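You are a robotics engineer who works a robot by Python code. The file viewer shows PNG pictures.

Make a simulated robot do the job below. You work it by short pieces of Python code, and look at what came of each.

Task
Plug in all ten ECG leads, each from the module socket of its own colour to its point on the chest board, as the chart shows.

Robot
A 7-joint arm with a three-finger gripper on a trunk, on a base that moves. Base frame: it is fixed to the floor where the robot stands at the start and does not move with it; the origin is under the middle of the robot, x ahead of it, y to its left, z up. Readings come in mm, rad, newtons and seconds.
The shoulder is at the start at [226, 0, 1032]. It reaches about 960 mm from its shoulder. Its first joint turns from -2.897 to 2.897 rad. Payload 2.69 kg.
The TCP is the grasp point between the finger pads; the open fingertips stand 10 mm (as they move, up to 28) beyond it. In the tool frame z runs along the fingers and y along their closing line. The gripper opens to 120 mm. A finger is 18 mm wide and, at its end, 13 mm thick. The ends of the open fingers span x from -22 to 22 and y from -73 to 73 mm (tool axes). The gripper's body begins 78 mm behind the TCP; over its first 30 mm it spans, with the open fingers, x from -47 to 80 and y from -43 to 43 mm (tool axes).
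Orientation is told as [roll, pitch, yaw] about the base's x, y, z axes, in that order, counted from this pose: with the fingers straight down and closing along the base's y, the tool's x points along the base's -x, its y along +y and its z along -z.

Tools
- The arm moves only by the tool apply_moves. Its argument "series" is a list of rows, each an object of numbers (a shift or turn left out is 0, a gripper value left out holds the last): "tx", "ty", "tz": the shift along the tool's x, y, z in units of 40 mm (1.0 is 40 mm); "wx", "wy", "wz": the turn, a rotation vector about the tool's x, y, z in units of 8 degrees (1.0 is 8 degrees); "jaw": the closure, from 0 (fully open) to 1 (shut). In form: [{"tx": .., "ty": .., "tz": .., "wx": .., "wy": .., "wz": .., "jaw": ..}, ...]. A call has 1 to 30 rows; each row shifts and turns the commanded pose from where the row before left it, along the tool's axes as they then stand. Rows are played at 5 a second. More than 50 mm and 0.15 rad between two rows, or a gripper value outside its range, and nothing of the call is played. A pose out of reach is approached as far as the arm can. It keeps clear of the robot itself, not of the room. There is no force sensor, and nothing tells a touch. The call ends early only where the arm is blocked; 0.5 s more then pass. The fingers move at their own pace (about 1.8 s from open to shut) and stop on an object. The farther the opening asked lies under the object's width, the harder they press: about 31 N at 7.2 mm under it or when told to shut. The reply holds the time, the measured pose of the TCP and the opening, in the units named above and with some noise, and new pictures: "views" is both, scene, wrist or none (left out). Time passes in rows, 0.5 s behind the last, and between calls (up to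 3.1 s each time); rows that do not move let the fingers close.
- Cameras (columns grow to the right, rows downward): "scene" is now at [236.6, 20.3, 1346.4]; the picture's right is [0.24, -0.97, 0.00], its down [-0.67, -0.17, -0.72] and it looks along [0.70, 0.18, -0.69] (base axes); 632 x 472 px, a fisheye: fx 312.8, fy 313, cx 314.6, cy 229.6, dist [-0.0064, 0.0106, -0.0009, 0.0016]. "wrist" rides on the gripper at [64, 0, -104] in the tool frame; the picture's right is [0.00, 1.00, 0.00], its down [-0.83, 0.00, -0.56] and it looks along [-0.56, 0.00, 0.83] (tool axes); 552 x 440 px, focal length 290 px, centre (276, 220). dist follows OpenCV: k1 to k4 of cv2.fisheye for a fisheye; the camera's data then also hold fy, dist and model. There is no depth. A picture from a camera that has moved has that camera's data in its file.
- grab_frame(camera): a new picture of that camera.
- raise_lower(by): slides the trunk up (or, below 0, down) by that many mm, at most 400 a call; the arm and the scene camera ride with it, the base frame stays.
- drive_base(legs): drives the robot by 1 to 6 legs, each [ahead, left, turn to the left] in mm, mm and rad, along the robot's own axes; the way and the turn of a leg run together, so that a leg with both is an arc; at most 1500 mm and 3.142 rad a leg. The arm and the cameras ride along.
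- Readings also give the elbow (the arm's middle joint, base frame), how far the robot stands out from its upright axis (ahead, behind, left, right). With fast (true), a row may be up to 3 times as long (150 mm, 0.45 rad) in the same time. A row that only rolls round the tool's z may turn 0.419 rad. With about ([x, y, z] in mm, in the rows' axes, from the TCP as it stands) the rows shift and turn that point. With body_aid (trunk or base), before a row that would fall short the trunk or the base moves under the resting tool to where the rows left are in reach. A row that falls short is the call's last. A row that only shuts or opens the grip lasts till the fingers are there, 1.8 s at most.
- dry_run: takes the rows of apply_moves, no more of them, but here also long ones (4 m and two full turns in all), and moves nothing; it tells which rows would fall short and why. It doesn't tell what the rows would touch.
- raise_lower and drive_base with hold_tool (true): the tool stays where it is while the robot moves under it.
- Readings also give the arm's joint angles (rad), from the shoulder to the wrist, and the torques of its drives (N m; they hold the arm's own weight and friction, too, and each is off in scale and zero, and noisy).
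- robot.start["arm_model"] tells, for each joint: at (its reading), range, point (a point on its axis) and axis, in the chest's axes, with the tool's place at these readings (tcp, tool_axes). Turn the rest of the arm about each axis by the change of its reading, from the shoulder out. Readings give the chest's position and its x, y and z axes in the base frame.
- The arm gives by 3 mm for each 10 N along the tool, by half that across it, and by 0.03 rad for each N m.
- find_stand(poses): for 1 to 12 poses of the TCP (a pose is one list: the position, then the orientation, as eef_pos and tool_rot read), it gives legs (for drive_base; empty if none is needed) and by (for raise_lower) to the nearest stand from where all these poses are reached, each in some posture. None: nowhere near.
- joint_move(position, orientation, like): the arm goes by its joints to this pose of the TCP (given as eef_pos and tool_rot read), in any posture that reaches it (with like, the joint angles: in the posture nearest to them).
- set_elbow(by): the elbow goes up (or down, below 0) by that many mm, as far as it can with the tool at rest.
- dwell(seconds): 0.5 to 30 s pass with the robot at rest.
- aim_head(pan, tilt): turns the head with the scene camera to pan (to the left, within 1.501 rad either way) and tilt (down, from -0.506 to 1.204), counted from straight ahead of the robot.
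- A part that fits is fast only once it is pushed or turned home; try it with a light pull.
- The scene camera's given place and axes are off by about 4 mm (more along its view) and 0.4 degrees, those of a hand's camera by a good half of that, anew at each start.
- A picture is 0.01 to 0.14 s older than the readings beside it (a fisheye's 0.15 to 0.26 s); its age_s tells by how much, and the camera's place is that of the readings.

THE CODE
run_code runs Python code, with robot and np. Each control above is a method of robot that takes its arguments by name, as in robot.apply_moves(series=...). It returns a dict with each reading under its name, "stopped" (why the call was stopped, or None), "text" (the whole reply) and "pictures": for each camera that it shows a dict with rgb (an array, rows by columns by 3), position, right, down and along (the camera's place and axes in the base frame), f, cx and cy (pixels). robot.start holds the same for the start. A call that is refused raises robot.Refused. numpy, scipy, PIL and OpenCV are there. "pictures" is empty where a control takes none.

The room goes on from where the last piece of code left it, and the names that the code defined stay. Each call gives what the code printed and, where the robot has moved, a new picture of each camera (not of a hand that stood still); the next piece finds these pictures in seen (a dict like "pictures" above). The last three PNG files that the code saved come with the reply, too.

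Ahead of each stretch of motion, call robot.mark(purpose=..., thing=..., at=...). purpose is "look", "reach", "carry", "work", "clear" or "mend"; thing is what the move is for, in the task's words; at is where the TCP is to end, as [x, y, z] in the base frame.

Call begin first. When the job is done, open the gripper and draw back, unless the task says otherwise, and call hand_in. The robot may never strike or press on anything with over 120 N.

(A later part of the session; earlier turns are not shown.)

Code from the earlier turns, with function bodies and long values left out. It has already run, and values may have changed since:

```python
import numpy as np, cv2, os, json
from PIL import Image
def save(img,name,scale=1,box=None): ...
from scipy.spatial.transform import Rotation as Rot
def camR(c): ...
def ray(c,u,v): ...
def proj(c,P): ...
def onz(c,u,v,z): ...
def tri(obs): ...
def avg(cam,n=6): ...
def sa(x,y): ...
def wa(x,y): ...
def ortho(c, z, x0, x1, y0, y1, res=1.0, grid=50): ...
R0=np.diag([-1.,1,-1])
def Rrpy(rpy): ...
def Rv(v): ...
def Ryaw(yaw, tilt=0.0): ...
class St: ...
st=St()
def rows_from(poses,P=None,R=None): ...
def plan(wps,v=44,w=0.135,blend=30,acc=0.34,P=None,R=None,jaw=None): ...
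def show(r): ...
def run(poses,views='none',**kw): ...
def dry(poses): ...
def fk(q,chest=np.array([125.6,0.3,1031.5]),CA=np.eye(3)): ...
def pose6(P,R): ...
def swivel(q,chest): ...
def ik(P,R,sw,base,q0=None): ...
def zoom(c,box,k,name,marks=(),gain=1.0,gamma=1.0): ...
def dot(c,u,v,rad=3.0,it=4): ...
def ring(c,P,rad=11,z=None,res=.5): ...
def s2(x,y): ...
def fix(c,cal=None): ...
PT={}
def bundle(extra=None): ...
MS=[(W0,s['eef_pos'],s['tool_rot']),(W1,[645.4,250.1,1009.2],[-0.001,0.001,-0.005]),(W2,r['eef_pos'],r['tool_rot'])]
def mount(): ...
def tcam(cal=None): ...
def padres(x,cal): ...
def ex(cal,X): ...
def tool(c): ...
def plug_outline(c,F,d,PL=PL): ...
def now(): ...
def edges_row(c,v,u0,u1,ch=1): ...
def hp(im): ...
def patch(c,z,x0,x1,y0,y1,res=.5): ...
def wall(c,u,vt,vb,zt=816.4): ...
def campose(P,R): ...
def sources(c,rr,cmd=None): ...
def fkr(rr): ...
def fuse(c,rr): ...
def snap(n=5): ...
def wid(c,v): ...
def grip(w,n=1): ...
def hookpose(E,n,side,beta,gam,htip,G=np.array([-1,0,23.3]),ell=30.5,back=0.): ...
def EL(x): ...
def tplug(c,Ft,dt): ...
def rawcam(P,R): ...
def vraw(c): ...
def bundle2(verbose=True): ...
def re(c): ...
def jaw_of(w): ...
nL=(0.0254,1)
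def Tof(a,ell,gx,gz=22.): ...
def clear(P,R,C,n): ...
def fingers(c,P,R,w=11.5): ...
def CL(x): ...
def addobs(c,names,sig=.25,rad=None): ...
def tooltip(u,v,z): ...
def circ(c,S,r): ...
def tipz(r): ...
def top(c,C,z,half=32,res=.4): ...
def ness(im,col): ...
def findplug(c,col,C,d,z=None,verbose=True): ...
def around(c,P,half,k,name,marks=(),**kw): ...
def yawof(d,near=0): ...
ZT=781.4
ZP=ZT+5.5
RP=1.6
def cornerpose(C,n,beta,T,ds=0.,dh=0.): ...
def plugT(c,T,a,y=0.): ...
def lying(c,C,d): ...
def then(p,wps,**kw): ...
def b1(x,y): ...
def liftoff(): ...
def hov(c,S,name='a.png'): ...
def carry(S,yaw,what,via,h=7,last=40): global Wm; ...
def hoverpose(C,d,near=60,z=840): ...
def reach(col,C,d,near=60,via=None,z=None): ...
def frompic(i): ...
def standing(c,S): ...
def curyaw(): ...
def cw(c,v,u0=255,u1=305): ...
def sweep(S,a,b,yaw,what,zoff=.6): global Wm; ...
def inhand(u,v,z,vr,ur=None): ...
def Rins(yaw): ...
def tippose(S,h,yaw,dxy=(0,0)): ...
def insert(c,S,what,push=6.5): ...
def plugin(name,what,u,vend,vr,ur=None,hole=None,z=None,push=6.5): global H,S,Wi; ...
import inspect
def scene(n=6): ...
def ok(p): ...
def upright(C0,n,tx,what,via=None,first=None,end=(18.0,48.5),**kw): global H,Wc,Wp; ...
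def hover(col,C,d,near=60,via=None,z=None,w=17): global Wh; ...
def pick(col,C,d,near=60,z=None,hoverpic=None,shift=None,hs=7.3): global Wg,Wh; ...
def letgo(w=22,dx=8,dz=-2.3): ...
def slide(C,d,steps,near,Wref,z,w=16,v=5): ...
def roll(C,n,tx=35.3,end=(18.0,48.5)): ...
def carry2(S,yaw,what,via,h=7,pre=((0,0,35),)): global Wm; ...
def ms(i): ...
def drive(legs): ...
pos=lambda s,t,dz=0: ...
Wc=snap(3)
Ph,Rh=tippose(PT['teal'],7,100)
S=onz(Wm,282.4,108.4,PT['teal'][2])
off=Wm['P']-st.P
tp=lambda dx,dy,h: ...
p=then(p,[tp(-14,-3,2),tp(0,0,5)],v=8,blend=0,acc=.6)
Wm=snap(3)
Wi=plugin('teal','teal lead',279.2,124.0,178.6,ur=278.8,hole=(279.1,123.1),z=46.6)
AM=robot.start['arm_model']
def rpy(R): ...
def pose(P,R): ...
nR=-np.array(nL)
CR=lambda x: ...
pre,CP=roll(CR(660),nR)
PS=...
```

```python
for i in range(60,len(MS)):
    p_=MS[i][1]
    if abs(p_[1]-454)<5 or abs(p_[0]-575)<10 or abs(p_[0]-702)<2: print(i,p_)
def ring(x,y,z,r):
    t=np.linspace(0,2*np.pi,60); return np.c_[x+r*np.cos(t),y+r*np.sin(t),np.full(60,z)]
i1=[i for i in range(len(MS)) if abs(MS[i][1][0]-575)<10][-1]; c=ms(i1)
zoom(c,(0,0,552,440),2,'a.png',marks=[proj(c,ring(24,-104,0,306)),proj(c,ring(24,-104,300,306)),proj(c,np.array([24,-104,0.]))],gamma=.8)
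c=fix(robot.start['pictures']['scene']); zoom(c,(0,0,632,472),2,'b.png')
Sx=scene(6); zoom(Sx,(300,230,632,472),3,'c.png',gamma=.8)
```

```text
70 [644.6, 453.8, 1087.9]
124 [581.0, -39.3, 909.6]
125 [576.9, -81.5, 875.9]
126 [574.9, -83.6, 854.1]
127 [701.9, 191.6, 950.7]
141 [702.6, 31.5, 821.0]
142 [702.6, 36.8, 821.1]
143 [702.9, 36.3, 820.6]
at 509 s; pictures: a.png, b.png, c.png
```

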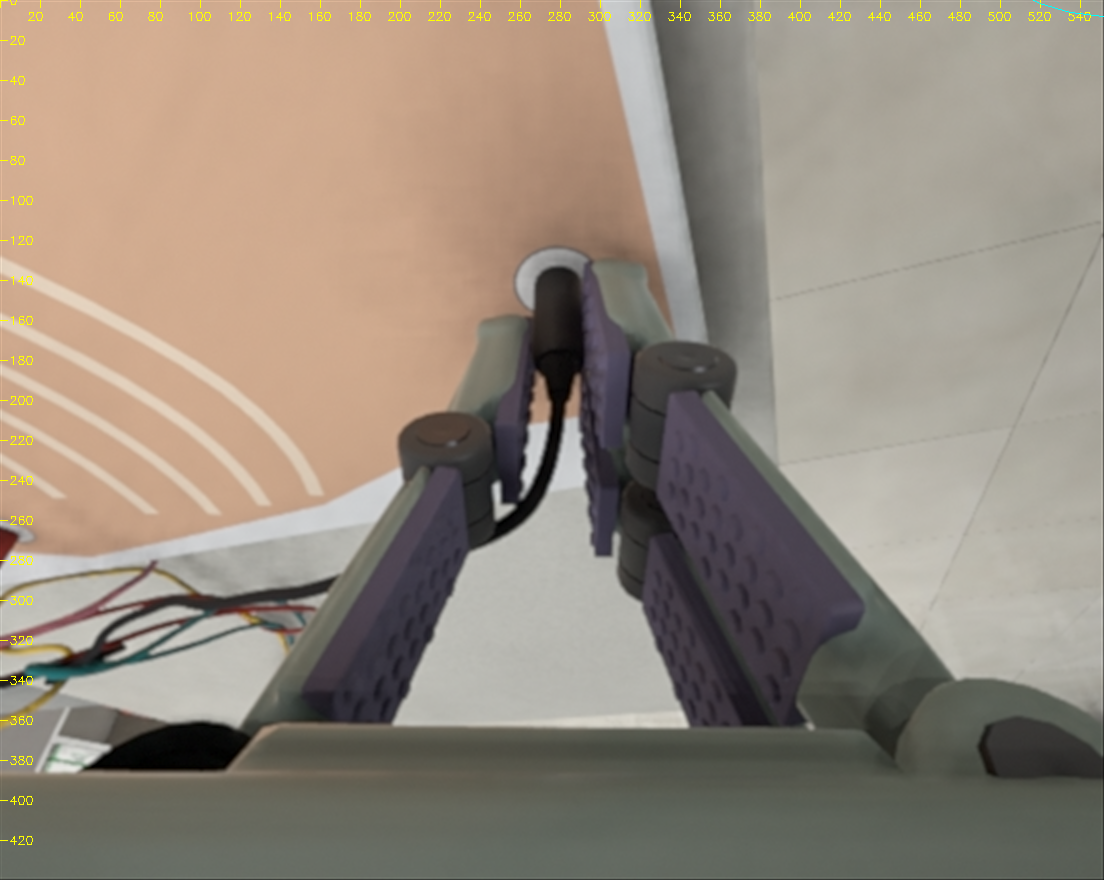

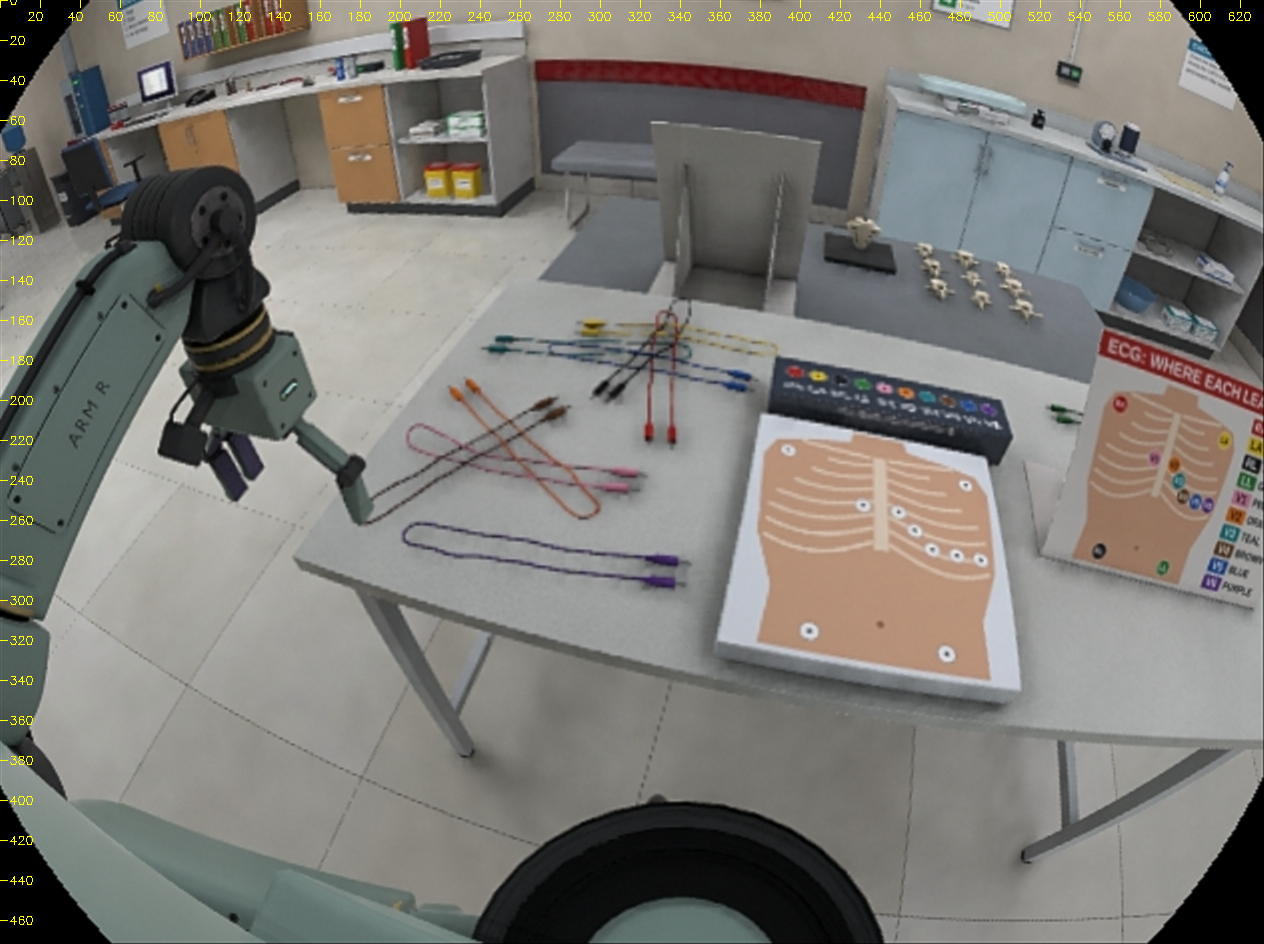

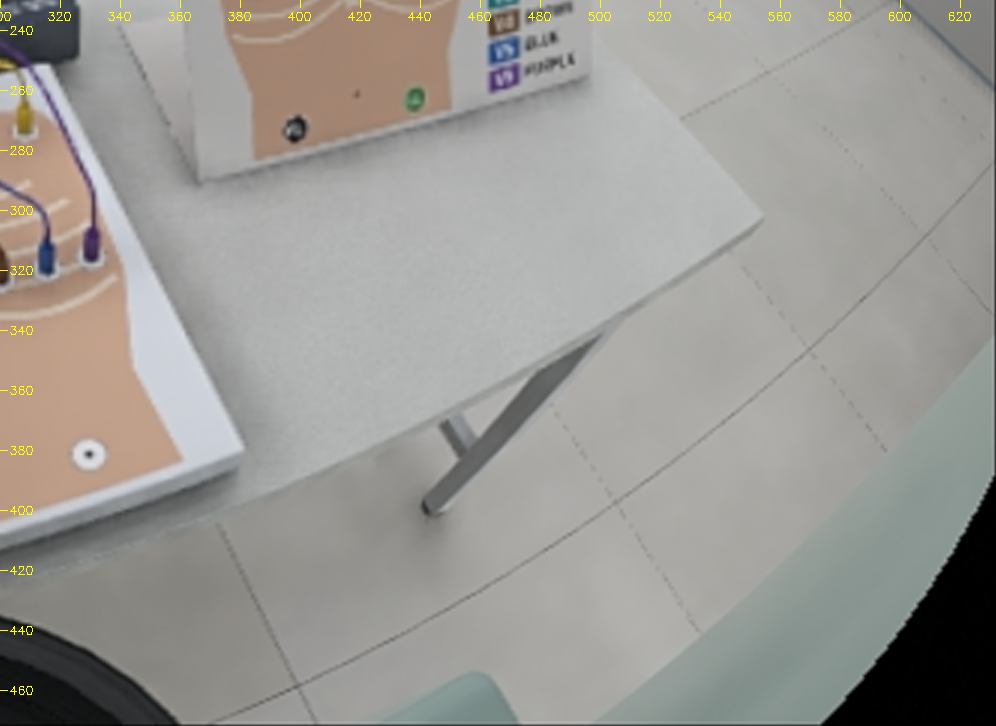

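```python
LASTTHING='teal lead'
letgo(w=19,dz=-3.8); up=st.P+[0,3,78]
p=plan([(up,st.R),([968,-245,1000],Ryaw(85,14)),([940,-265,1010],Ryaw(0,0),jaw_of(17))])
if ok(p):
    run(p)
    Sx=scene(6); zoom(Sx,(150,190,360,420),4.5,'a.png',gamma=.8)
    W=snap(3); zoom(W,(0,0,552,440),2,'b.png')
```

```text
t 510.7 eef [ 973.1 -241.6  878.1] err [0.66 0.91 1.84] roterr(deg) [ 0.2  -0.77 -0.31] w 18.6 q [-0.16  1.84  1.83  1.06 -1.72 -1.8  -2.58] elb [719.8, -79.8, 1115.3] 
t 514.4 eef [ 938.4 -263.4 1011.7] err [-1.6  1.6  1.7] roterr(deg) [-0.   -0.63 -0.17] w 18.2 q [-0.38  1.9   1.42  1.24 -1.83 -1.8  -0.91] elb [698.7, -8.9, 1152.6] 
pose [ 938.41 -263.86 1011.95] off [-1.59  1.14  1.95] [ 0.03 -0.67 -0.35] fk [-2.33  0.56  2.26] tau [0.13, 22.56, -9.63, -2.05, 0.05, -0.11, -0.09]
at 514 s; pictures: scene, wrist, a.png, b.png
```

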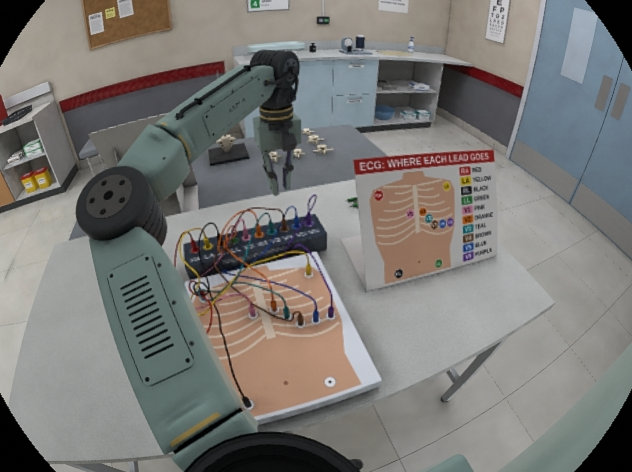

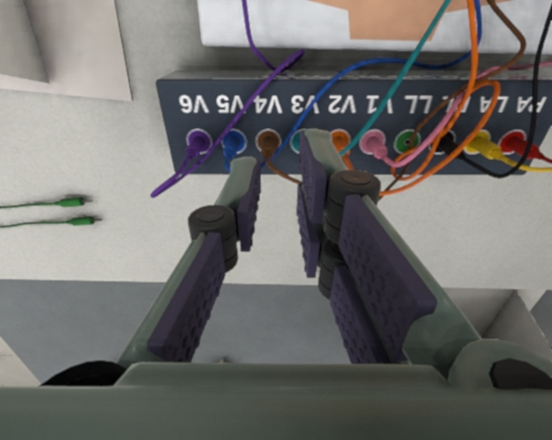

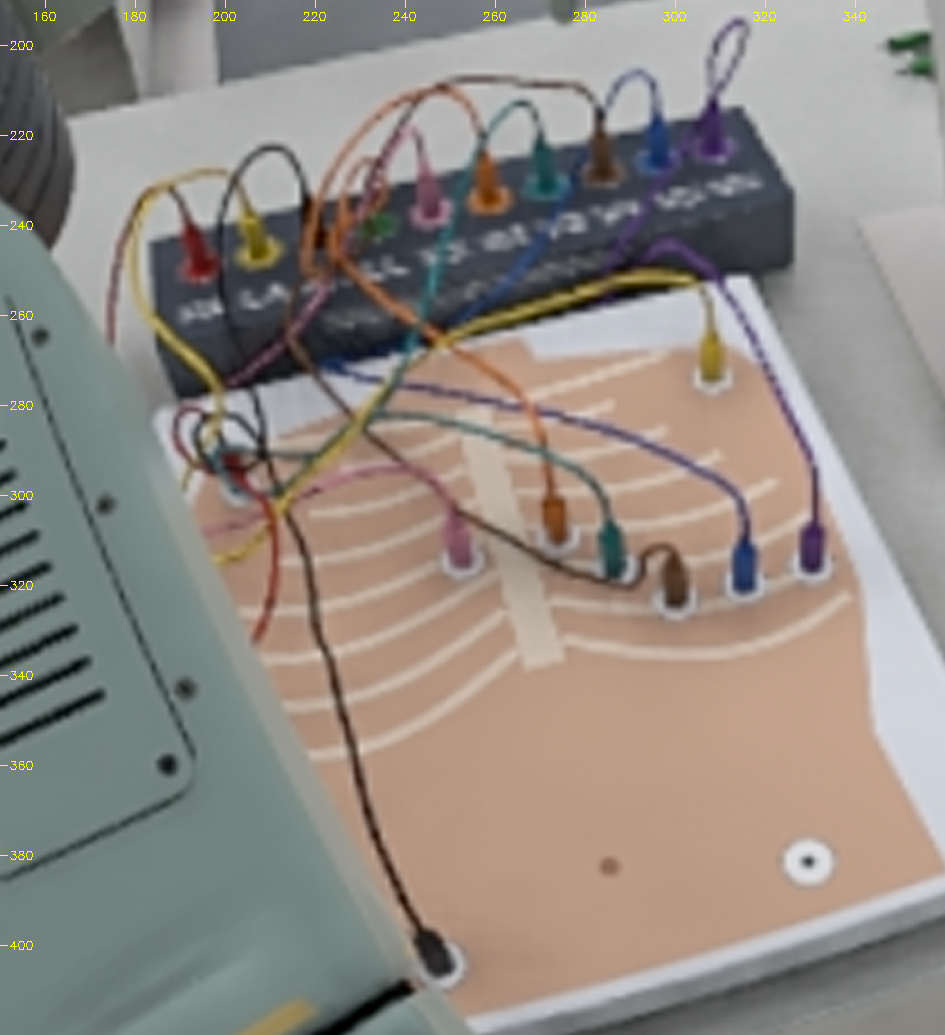

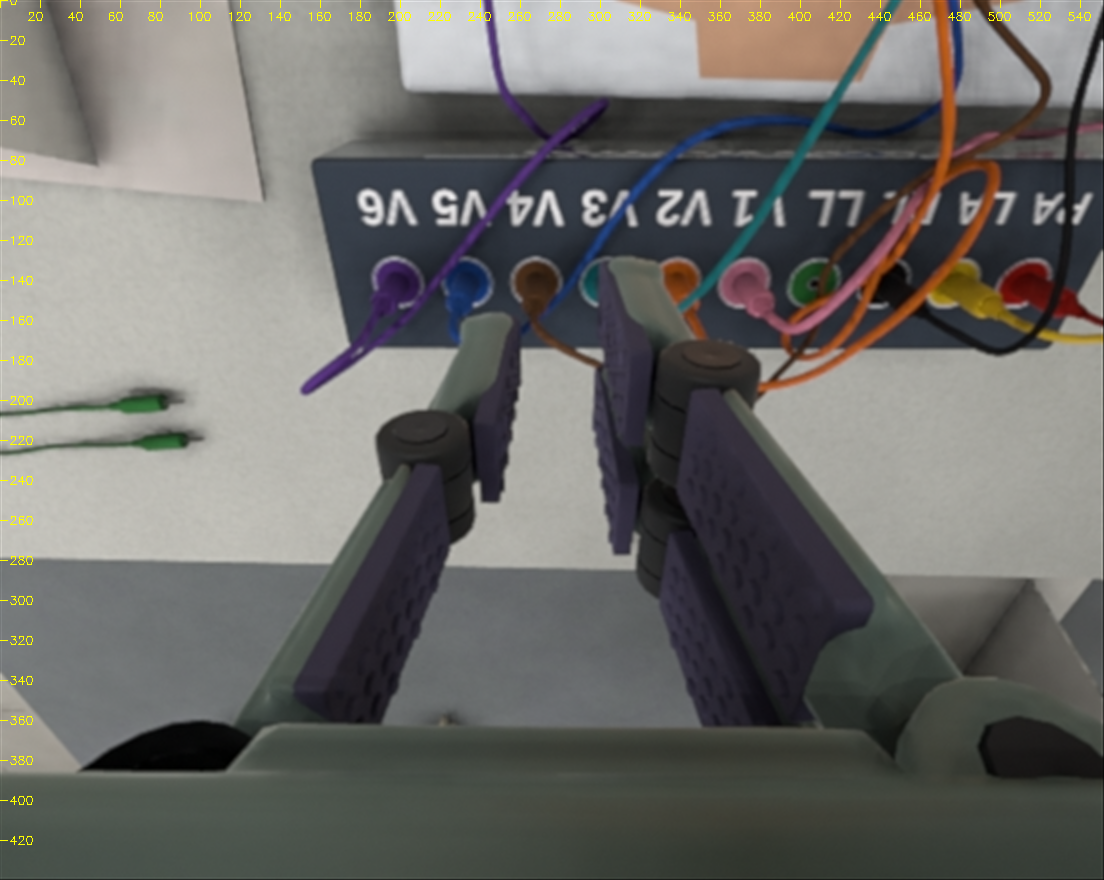

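```python
G1,d1=findplug(W,'green',onz(W,73,202,ZP),np.array([0.05,1,0])); G2,d2=findplug(W,'green',onz(W,84,221,ZP),np.array([0.05,1,0]))
robot.mark(purpose='reach',thing='green lead',at=[float(G2[0]),float(G2[1]-9),808.])
r=drive([[153,-148,0]]); print(r['text'])
```

```text
green centre [1072.55 -536.94] dir 96.4 rms 0.14
green centre [1102.39 -533.94] dir 96.6 rms 0.15
None [294.2, -246.6, -0.007] [1087.9, -411.0, 1011.8] [844.0, 306.0, 306.0, 306.0]
clock: 516.4
eef_pos: [1087.9, -411.0, 1011.8]
tool_rot: [0.002, -0.011, -0.003]
grip_width: 17.6
joint angles: [-0.38, 1.902, 1.424, 1.237, -1.833, -1.805, -0.911]
joint torques: [-0.29, 22.06, -9.52, -1.82, 0.06, 0.02, -0.1]
elbow: [848.1, -154.5, 1152.2]
trunk travel left (down, up): [-607.0, 6.0]
robot x, y, heading: [294.2, -246.6, -0.007]
stands out: [844.0, 306.0, 306.0, 306.0]
chest position: [419.3, -247.2, 1030.2]
chest axes: [[1.0, -0.0039, -0.0003], [0.0039, 1.0, 0.0002], [0.0003, -0.0002, 1.0]]
head pan, tilt: [-0.353, 0.7]
at 516 s; pictures: scene, wrist
```

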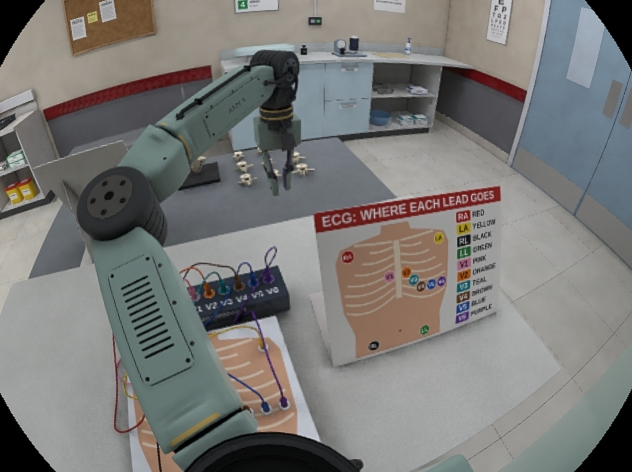

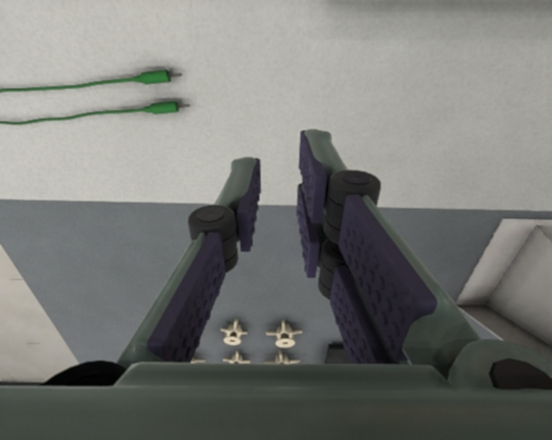

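```python
Sy=scene(6)
Image.fromarray(np.concatenate([zoom(Sx,(335,140,375,180),12,None),zoom(Sy,(295,192,335,232),12,None)],1)).save('a.png')
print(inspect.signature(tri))
K=np.array([894,-413,1051.]); print(proj(Sx,K),proj(Sy,K))
def segd(a,b,c,d,n=60):
    A=a+(b-a)*np.linspace(0,1,n)[:,None]; B=c+(d-c)*np.linspace(0,1,n)[:,None]
    return np.linalg.norm(A[:,None]-B[None],axis=2).min()
def chartgap(E,Wr): return min(segd(E,Wr,K,np.array([762,-406,781.])),segd(E,Wr,K,K+[-20,-420,0]))
S_=np.array([519.3,-246.8,1030.])
for T in ([1073,-546,808],[1103,-543,808],[1073,-546,840],[1060,-480,808],[1040,-500,808]):
    Wr=np.array(T)+[0,0,235.4]; D=np.linalg.norm(Wr-S_); u=(Wr-S_)/D; h=np.sqrt(362**2-D*D/4); l=np.cross([0,0,1],u); l/=np.linalg.norm(l); up_=np.cross(u,l)
    print(T,round(D),[round(chartgap((S_+Wr)/2+h*(np.cos(a)*l+np.sin(a)*up_),Wr)) for a in np.radians([-10,0,15,30,45])])
```

```text
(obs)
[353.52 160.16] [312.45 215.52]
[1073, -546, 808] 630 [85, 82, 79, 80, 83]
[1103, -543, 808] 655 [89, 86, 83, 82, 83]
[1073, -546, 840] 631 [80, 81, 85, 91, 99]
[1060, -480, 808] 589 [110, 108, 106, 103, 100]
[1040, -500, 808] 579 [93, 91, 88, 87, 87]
at 516 s; pictures: a.png
```

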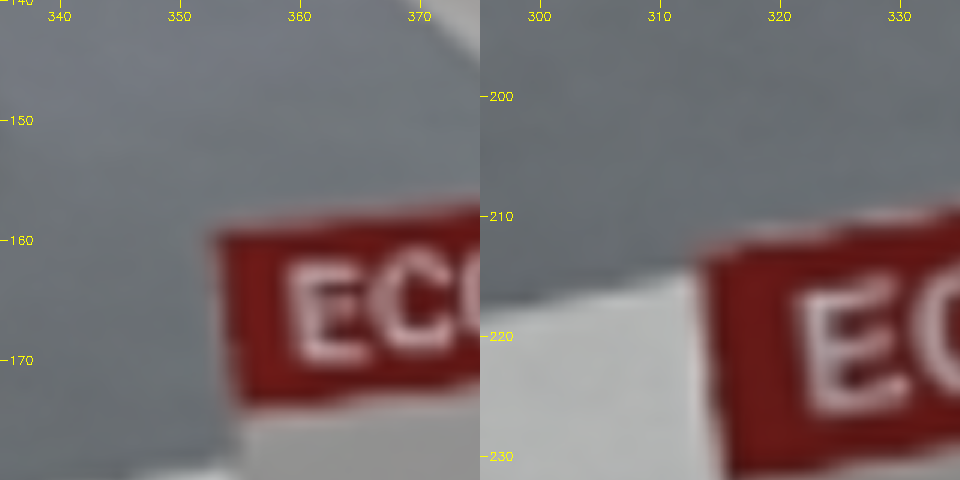

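```python
K=tri([(Sx,352.5,158.5),(Sy,313,212)]); print(K)
K=np.array(K[0] if isinstance(K,tuple) else K,float)
W=snap(3); G1,d1=findplug(W,'green',G1,d1); G2,d2=findplug(W,'green',G2,d2)
def armgap():
    r=st.last; pts=fk(r['joint angles'],np.array(r['chest position']),np.array(r['chest axes']).T)[2]
    print('elbow',pts[3].round(),'wrist',pts[5].round(),'gap',round(chartgap(pts[3],pts[5])))
Ph,Rh=hoverpose(G1,d1,-85,880)
p=plan([(Ph+[10,25,70],Ryaw(-55)),(Ph,Rh)])
if ok(then(p,[(Ph-[0,0,72],Rh)])):
    run(p); armgap(); Sx=scene(4); zoom(Sx,(180,90,420,300),4.5,'a.png')
```

```text
(array([ 909.06, -419.02, 1046.18]), [array([0.2, 0.2]), array([-0.3, -0.2])])
pose [1087.88 -410.7  1011.25] off [-1.61  1.91  1.15] [ 0.15 -0.62  0.12] fk [-1.63  2.03  1.06] tau [-0.29, 22.06, -9.52, -1.82, 0.06, 0.02, -0.1]
green centre [1073.37 -536.36] dir 95.1 rms 0.11
green centre [1103.08 -533.7 ] dir 95.4 rms 0.1
t 520.1 eef [1075.1 -540.9  881.5] err [1.04 3.23 1.5 ] roterr(deg) [ 0.21 -0.44  0.23] w 17.6 q [-0.13  1.68  1.49  1.21 -1.64 -1.68  0.38] elb [880.1, -241.5, 1073.9] 
elbow [ 879. -240. 1074.] wrist [1073. -542. 1117.] gap 86
at 520 s; pictures: scene, wrist, a.png
```

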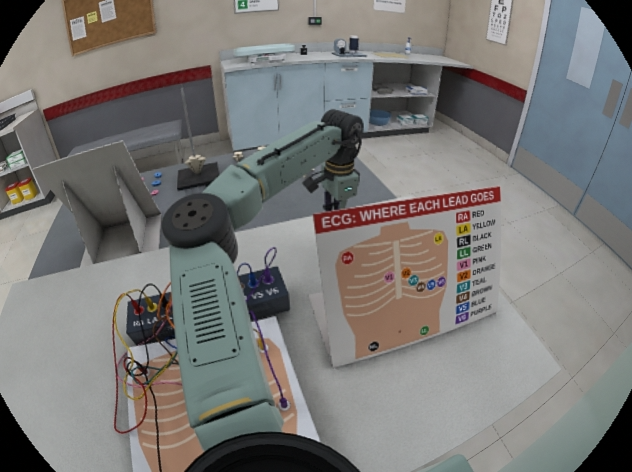

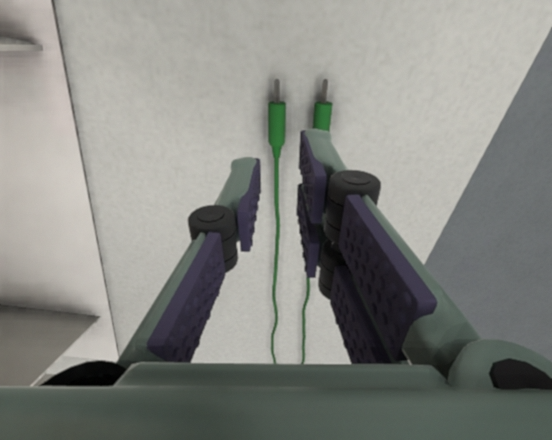

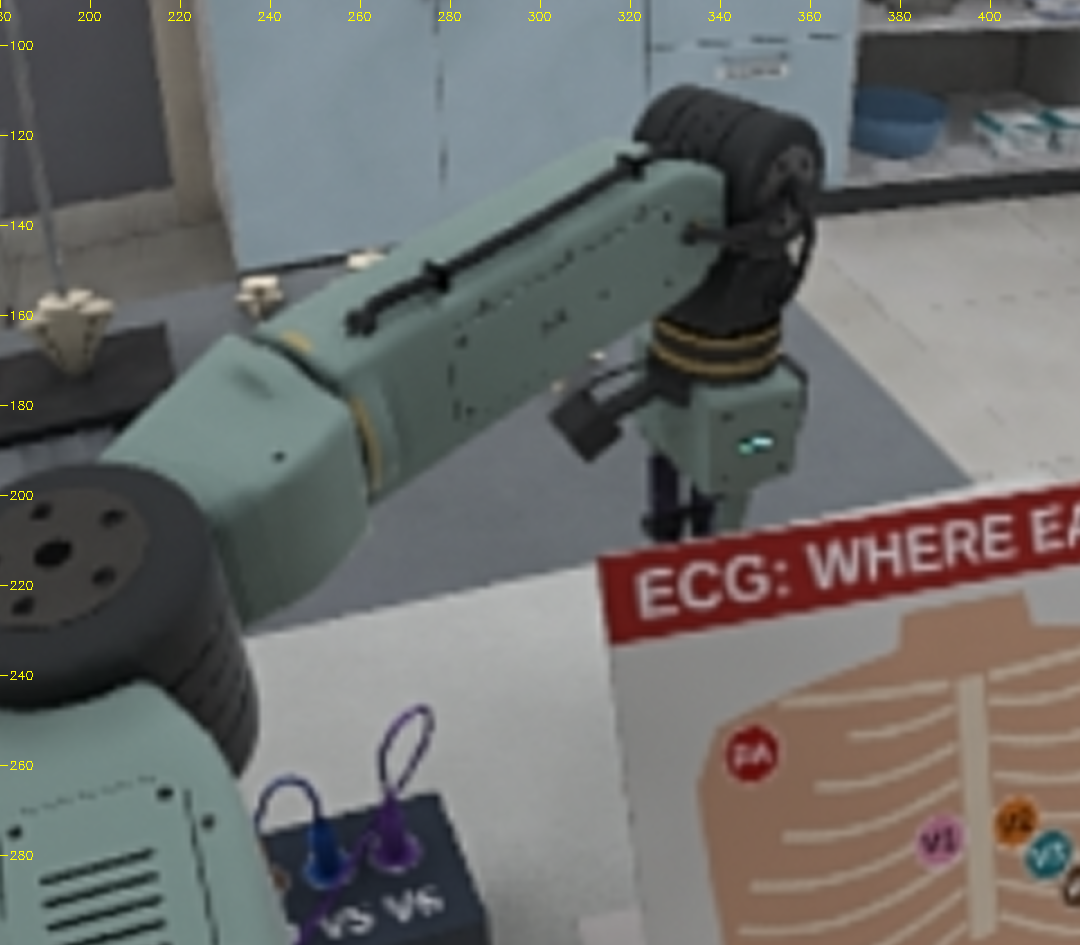

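```python
Ph,Rh=hoverpose(G1,d1,-85,840)
run(plan([(Ph-[1,3,1],Rh)],v=25)); armgap()
ct=pick('green',G1,d1,near=-85); armgap()
```

```text
t 521.4 eef [1074.6 -544.9  841.7] err [1.54 2.23 2.7 ] roterr(deg) [ 0.21 -0.44  0.23] w 17.6 q [-0.13  1.64  1.54  1.23 -1.61 -1.62  0.37] elb [879.8, -236.1, 1055.1] 
elbow [ 881. -239. 1055.] wrist [1072. -546. 1076.] gap 74
pose [1074.5  -545.58  841.  ] off [1.45 1.55 2.  ] [ 0.13 -0.46  0.2 ] fk [0.91 1.84 1.33] tau [-0.06, 24.01, -10.44, -0.37, 0.11, 0.03, -0.14]
green centre [1073.63 -536.7 ] dir 94.8 rms 0.1
t 523.1 eef [1076.4 -543.4  808. ] err [2.92 2.7  1.7 ] roterr(deg) [ 0.04 -0.46 -0.04] w 11.9 q [-0.13  1.58  1.56  1.23 -1.57 -1.59  0.38] elb [883.8, -237.9, 1037.8] 
pose [1076.11 -543.67  807.77] off [2.63 2.42 1.47] [ 0.1  -0.43 -0.02] fk [2.54 2.38 1.49] tau [-0.56, 24.48, -10.1, 0.35, 0.11, 0.12, -0.16]
plug in tool [ 7.93 -2.04 20.86]
elbow [ 881. -238. 1037.] wrist [1074. -544. 1043.] gap 73
at 523 s; pictures: scene, wrist, b.png
```

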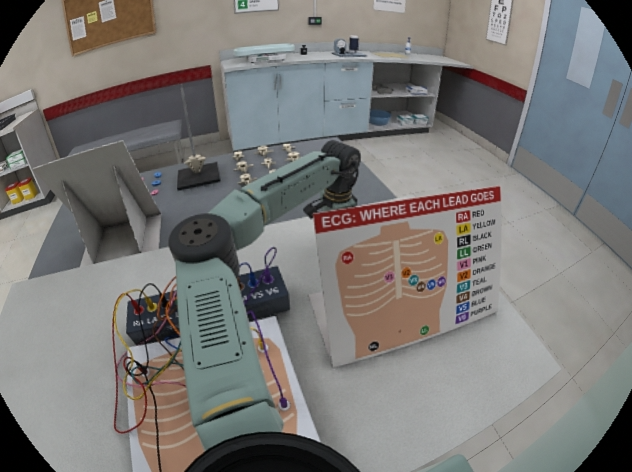

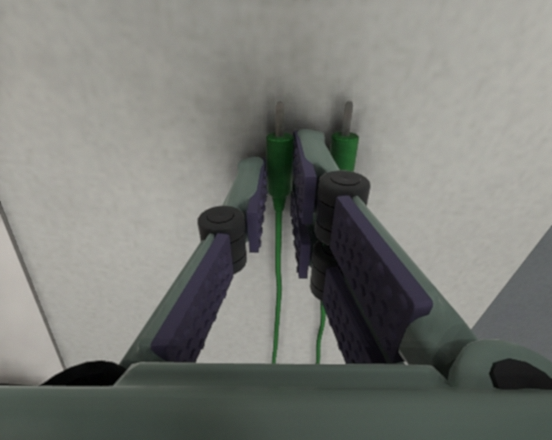

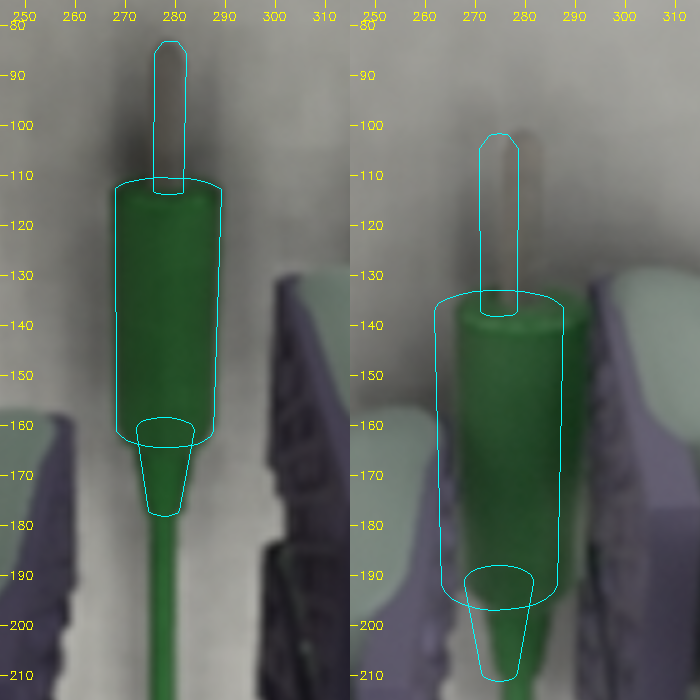

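```python
p=plan([(st.P+[-2,4,40],None),([1065,-470,940],Ryaw(-88)),([1020,-330,1005],Ryaw(-88)),([920,-292,1005],Ryaw(-85)),([835,-300,975],Ryaw(-85))],blend=35)
if ok(p):
    robot.mark(purpose='carry',thing='green lead',at=[660,-355,823])
    run(p); armgap()
    r=drive([[-170,0,0]])
    W=snap(4); Sx=scene(6); zoom(Sx,(200,130,480,420),3.5,'a.png',gamma=.8)
```

```text
t 526.3 eef [ 836.  -297.6  976.1] err [1.  2.4 1.1] roterr(deg) [ 0.2  -0.96  0.2 ] w 11.9 q [-1.06  1.84  1.11  2.28 -2.06 -1.72  0.16] elb [713.8, 35.5, 1139.6] 
elbow [ 715.   36. 1141.] wrist [ 831. -298. 1212.] gap 219
None [126.0, -249.0, -0.002] [667.0, -298.1, 974.6] [586.0, 306.0, 347.0, 306.0]
pose [ 666.69 -297.75  974.34] off [0.68 2.75 0.84] [ 0.18 -0.71 -0.17] fk [0.8  3.33 1.1 ] tau [-0.1, 12.99, -8.38, -3.79, 0.08, 0.05, -0.09]
at 528 s; pictures: scene, wrist, a.png
```

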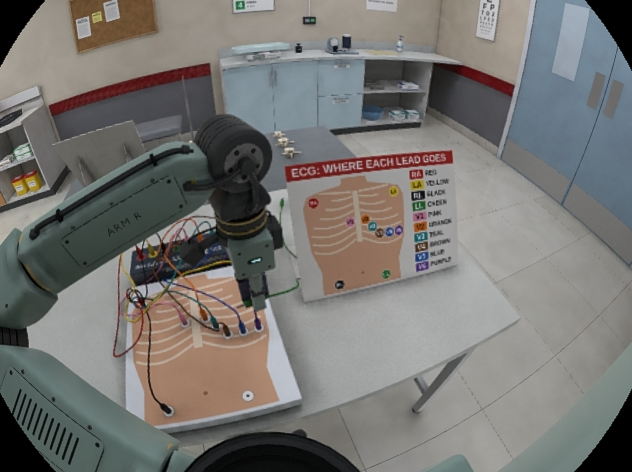

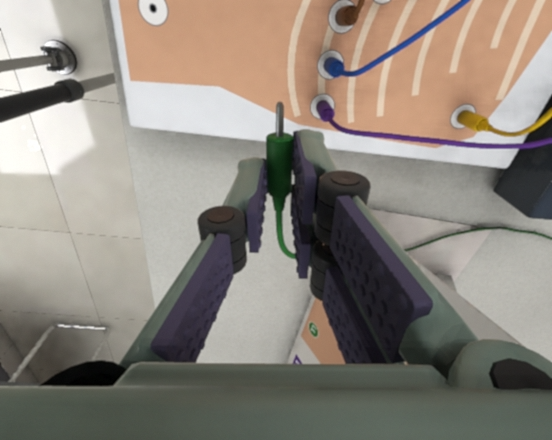

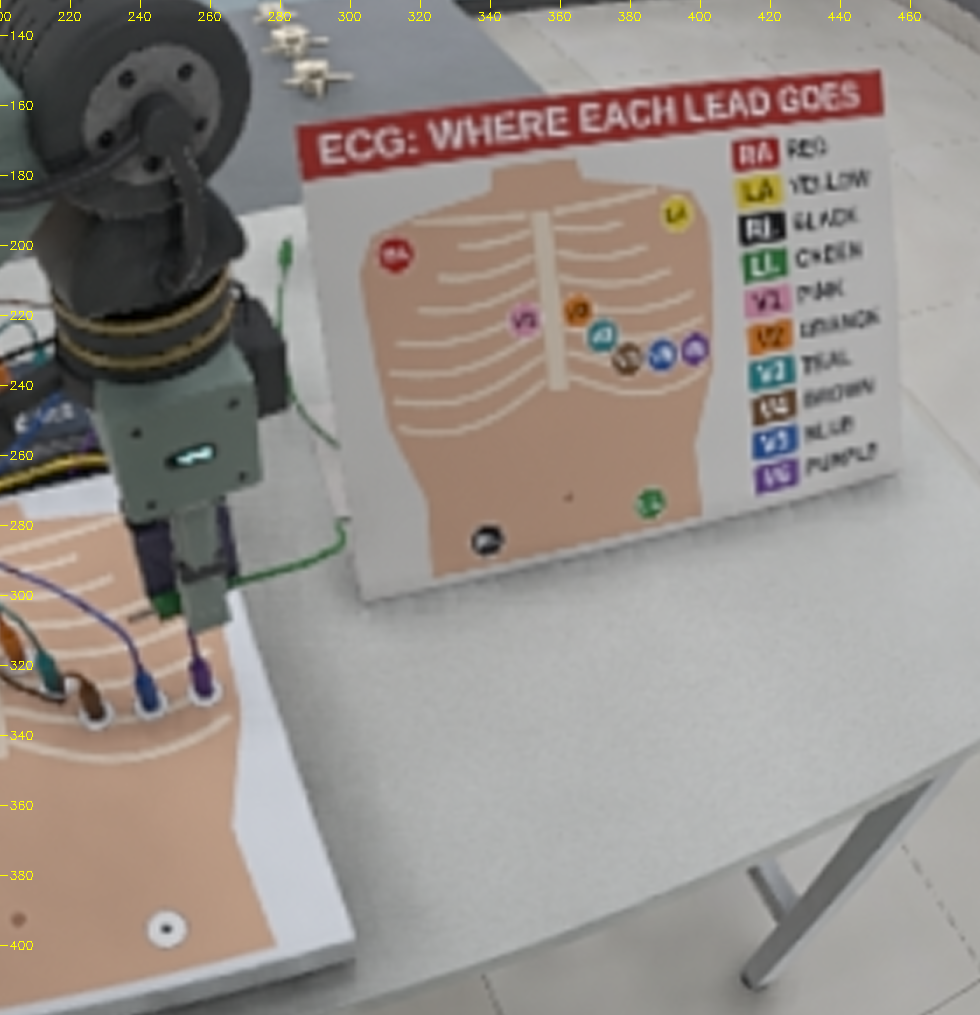

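```python
def prof(c,x,y0,y1,z,w=4):
    ys=np.arange(y0,y1,.1); X,Y=np.meshgrid(np.arange(x-w,x+w,.5),ys); uv=proj(c,np.stack([X,Y,np.full_like(X,z)],-1)).astype(np.float32)
    im=cv2.remap(c['rgb'].astype(np.float32),uv[...,0],uv[...,1],cv2.INTER_CUBIC).mean(1); g=im[:,2]
    k=np.argmax(np.abs(np.gradient(cv2.GaussianBlur(g[:,None],(1,15),0)[:,0]))[8:-8])+8; return round(ys[k],1)
for x in (560,580,600,620,780,810): print('R',x,prof(W,x,-335,-315,816.5),round(prof(W,x,-335,-315,816.5)-CL(x)[1],1))
for i in (124,125,126):
    c=ms(i)
    for x in (650,680,710): print('L',i,x,round(prof(c,x,-5,12,816.5)-CL(x)[1],1))
Image.fromarray(ortho(W,816.5,530,730,-380,-260,res=.22,grid=10)).save('a.png')
print(onz(Sx,282,203,ZP))
```

```text
R 560 -323.0 -327.8
R 580 -323.5 -327.8
R 600 -324.1 -327.8
R 620 -324.5 -327.7
R 780 -328.5 -327.7
R 810 -329.1 -327.5
L 124 650 -2.1
L 124 680 -2.1
L 124 710 -2.2
L 125 650 2.0
L 125 680 0.1
L 125 710 -0.3
L 126 650 -1.5
L 126 680 -2.1
L 126 710 -2.0
[1137.83 -464.41  786.9 ]
at 528 s; pictures: a.png
```

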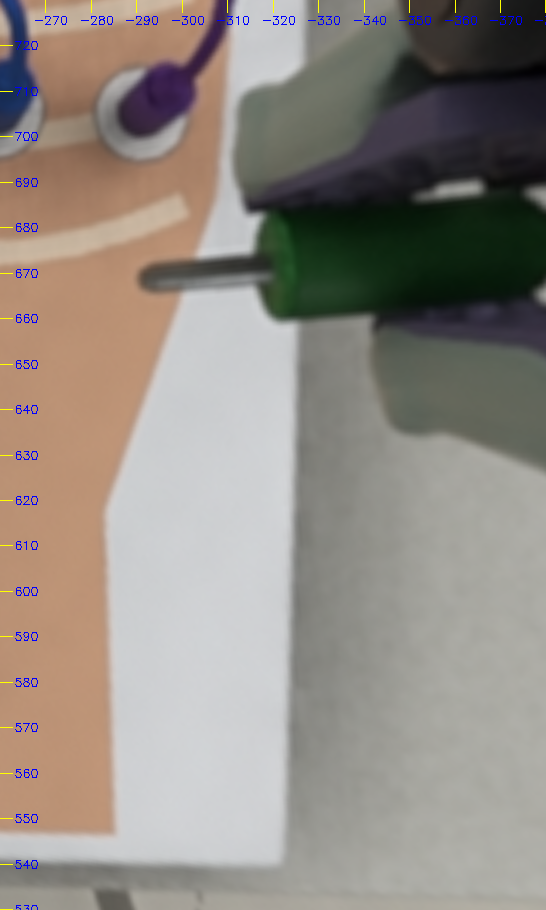

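```python
CR=lambda x:np.array([x,CL(x)[1]-328.8,ZT]); nR=-np.array(nL)
Tm=upright(CR(655),nR,(33.8,22.2),'green lead',first=[([655,-365,900],Ryaw(-91,8))])
```

```text
t 530.0 eef [ 655.1 -349.8  823. ] err [0.78 3.49 2.2 ] roterr(deg) [ 0.12 -0.52 -0.03] w 11.9 q [-1.22  1.42  1.49  2.46 -1.69 -1.33  0.36] elb [507.5, 76.2, 977.4] 
pose [ 654.72 -350.31  823.05] off [0.4  2.98 2.24] [ 0.14 -0.44 -0.08] fk [-0.03  2.96  2.49] tau [-1.18, 13.15, -8.55, -0.36, 0.19, 0.15, -0.05]
corr [0.32 2.38 1.31]
t 532.4 eef [ 654.  -362.1  820.3] err [0.23 2.54 2.3 ] roterr(deg) [ 0.24 -0.69 -0.28] w 11.5 q [-0.53  1.82  1.65  2.28 -1.75 -1.76 -0.12] elb [666.6, -102.6, 1109.0] 
pose [ 654.42 -362.47  820.63] off [0.66 2.17 2.63] [ 0.32 -0.65 -0.31] fk [1.1  1.91 3.03] tau [-2.29, 15.94, -8.41, -1.39, 0.0, -1.29, -0.13]
corner in tool [16.7  -0.95 48.18]
at 532 s; pictures: scene, wrist, a.png
```

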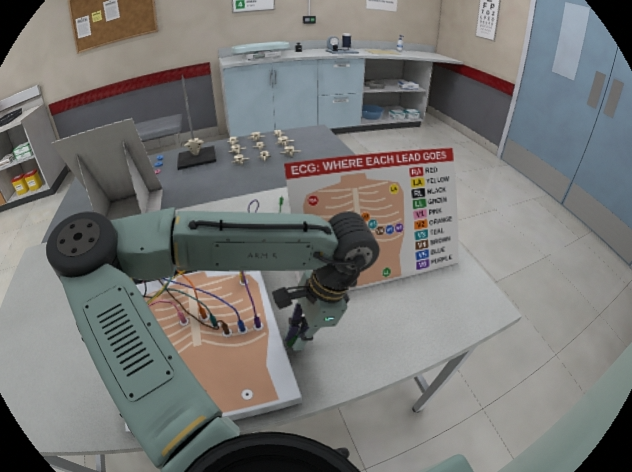

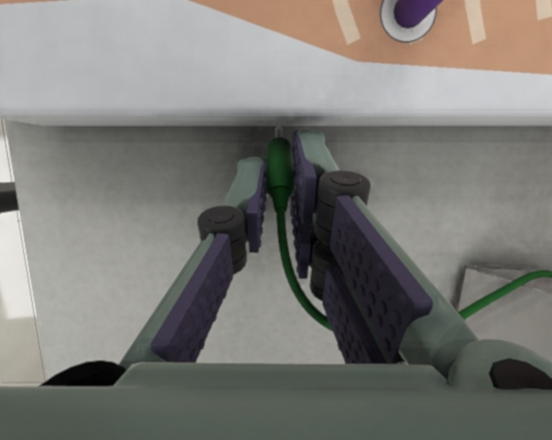

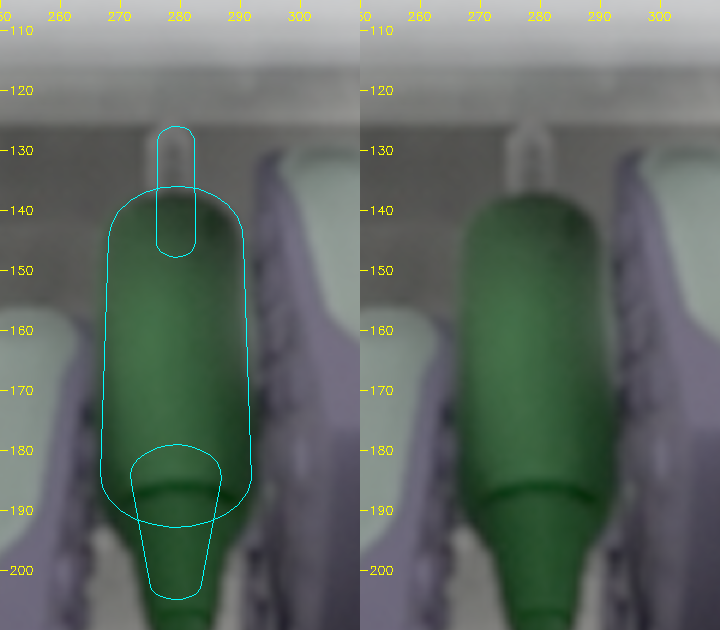

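```python
def further(C0,n,T=(14.5,48.8),b=-27):
    global Wc
    P0,_=cornerpose(C0,n,-23,(18,48.5),-1.3,-0.7); off=P0-st.P
    P_,R_=cornerpose(C0,n,b,T,-1.3,-0.7)
    run(plan([(P_-off,R_)],v=5,w=.08,acc=.6)); Wc=snap(3)
    print((C0+np.r_[n,0]/np.linalg.norm(n)*RP+[0,0,RP]-Wc['P'])@Wc['R'])
    zoom(Wc,(250,105,310,210),8,'a.png',gamma=0.5)
further(CR(655),nR)
zoom(ms(len(MS)-7),(340,60,500,210),6,'b.png',gamma=.7)
for i in range(len(MS)-10,len(MS)): print(i,MS[i][1])
```

```text
t 533.0 eef [ 654.2 -362.   820.3] err [0.42 2.19 3.01] roterr(deg) [ 0.09 -0.56 -0.28] w 12.1 q [-0.48  1.83  1.68  2.25 -1.77 -1.79 -0.14] elb [675.3, -117.8, 1111.0] 
pose [ 655.01 -362.45  820.56] off [1.23 1.74 3.27] [ 0.09 -0.57 -0.24] fk [1.44 1.16 3.87] tau [-2.24, 15.93, -8.01, -0.52, -0.23, -1.48, -0.19]
[13.5  -1.44 49.09]
152 [972.2, -243.3, 897.3]
153 [973.0, -242.1, 878.2]
154 [938.4, -263.4, 1011.7]
155 [1087.9, -411.0, 1011.8]
156 [1074.6, -544.9, 841.7]
157 [1076.4, -543.4, 808.0]
158 [667.0, -298.1, 974.6]
159 [655.1, -349.8, 823.0]
160 [654.0, -362.1, 820.3]
161 [654.2, -362.0, 820.3]
at 533 s; pictures: scene, wrist, a.png, b.png
```

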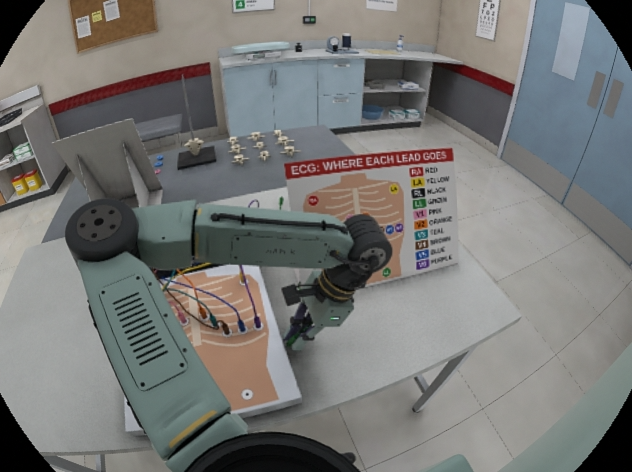

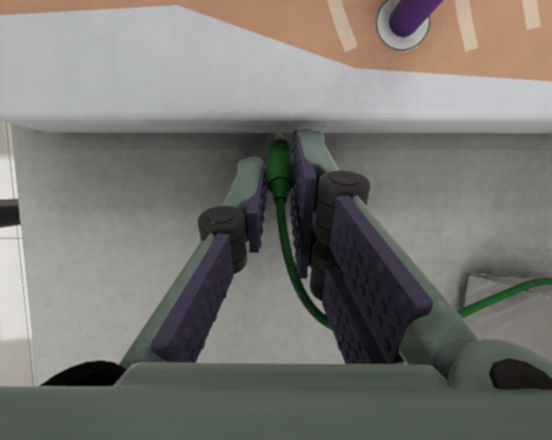

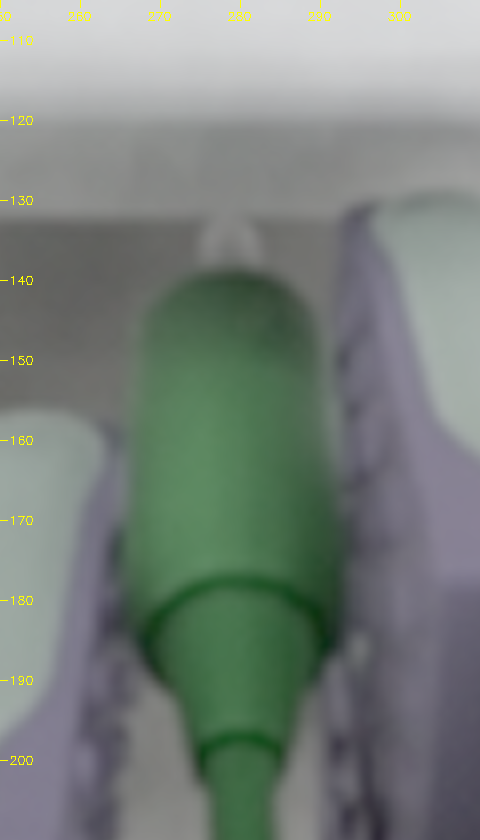

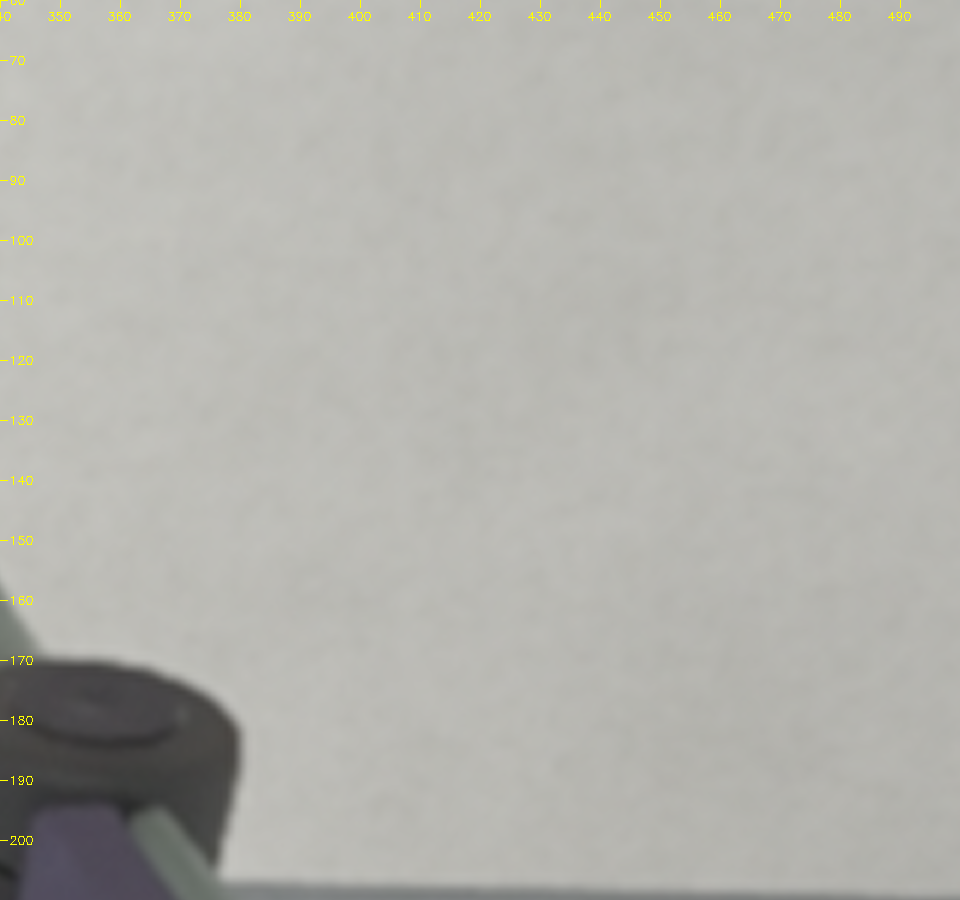

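```python
H=inhand(278.7,131.7+3.1,48.4,177.7); print(H)
i498=[i for i in range(len(MS)) if abs(MS[i][1][0]-878.7)<.2][-1]; i384=[i for i in range(len(MS)) if abs(MS[i][1][0]-972.3)<.2 and abs(MS[i][1][1]+107.4)<.3][-1]
cA,cB,cC=ms(154),ms(i498),ms(i384)
col=lambda c:[proj(c,np.array([PT['green']+[0,0,h] for h in (0,70)]))]+[proj(c,PT['green']+[0,0,h]) for h in (0,20,40,60)]
zoom(cA,(350,70,510,210),6,'a.png',gamma=.7,marks=col(cA)); zoom(cB,(70,50,240,210),6,'b.png',gamma=.7,marks=col(cB)); zoom(cC,(190,0,440,220),4,'c.png',gamma=.7,marks=col(cC))
```

```text
{'T': array([13.17, -0.28, 48.4 ]), 'a': np.float64(14.8), 'fy': 0.0}
at 533 s; pictures: a.png, b.png, c.png
```

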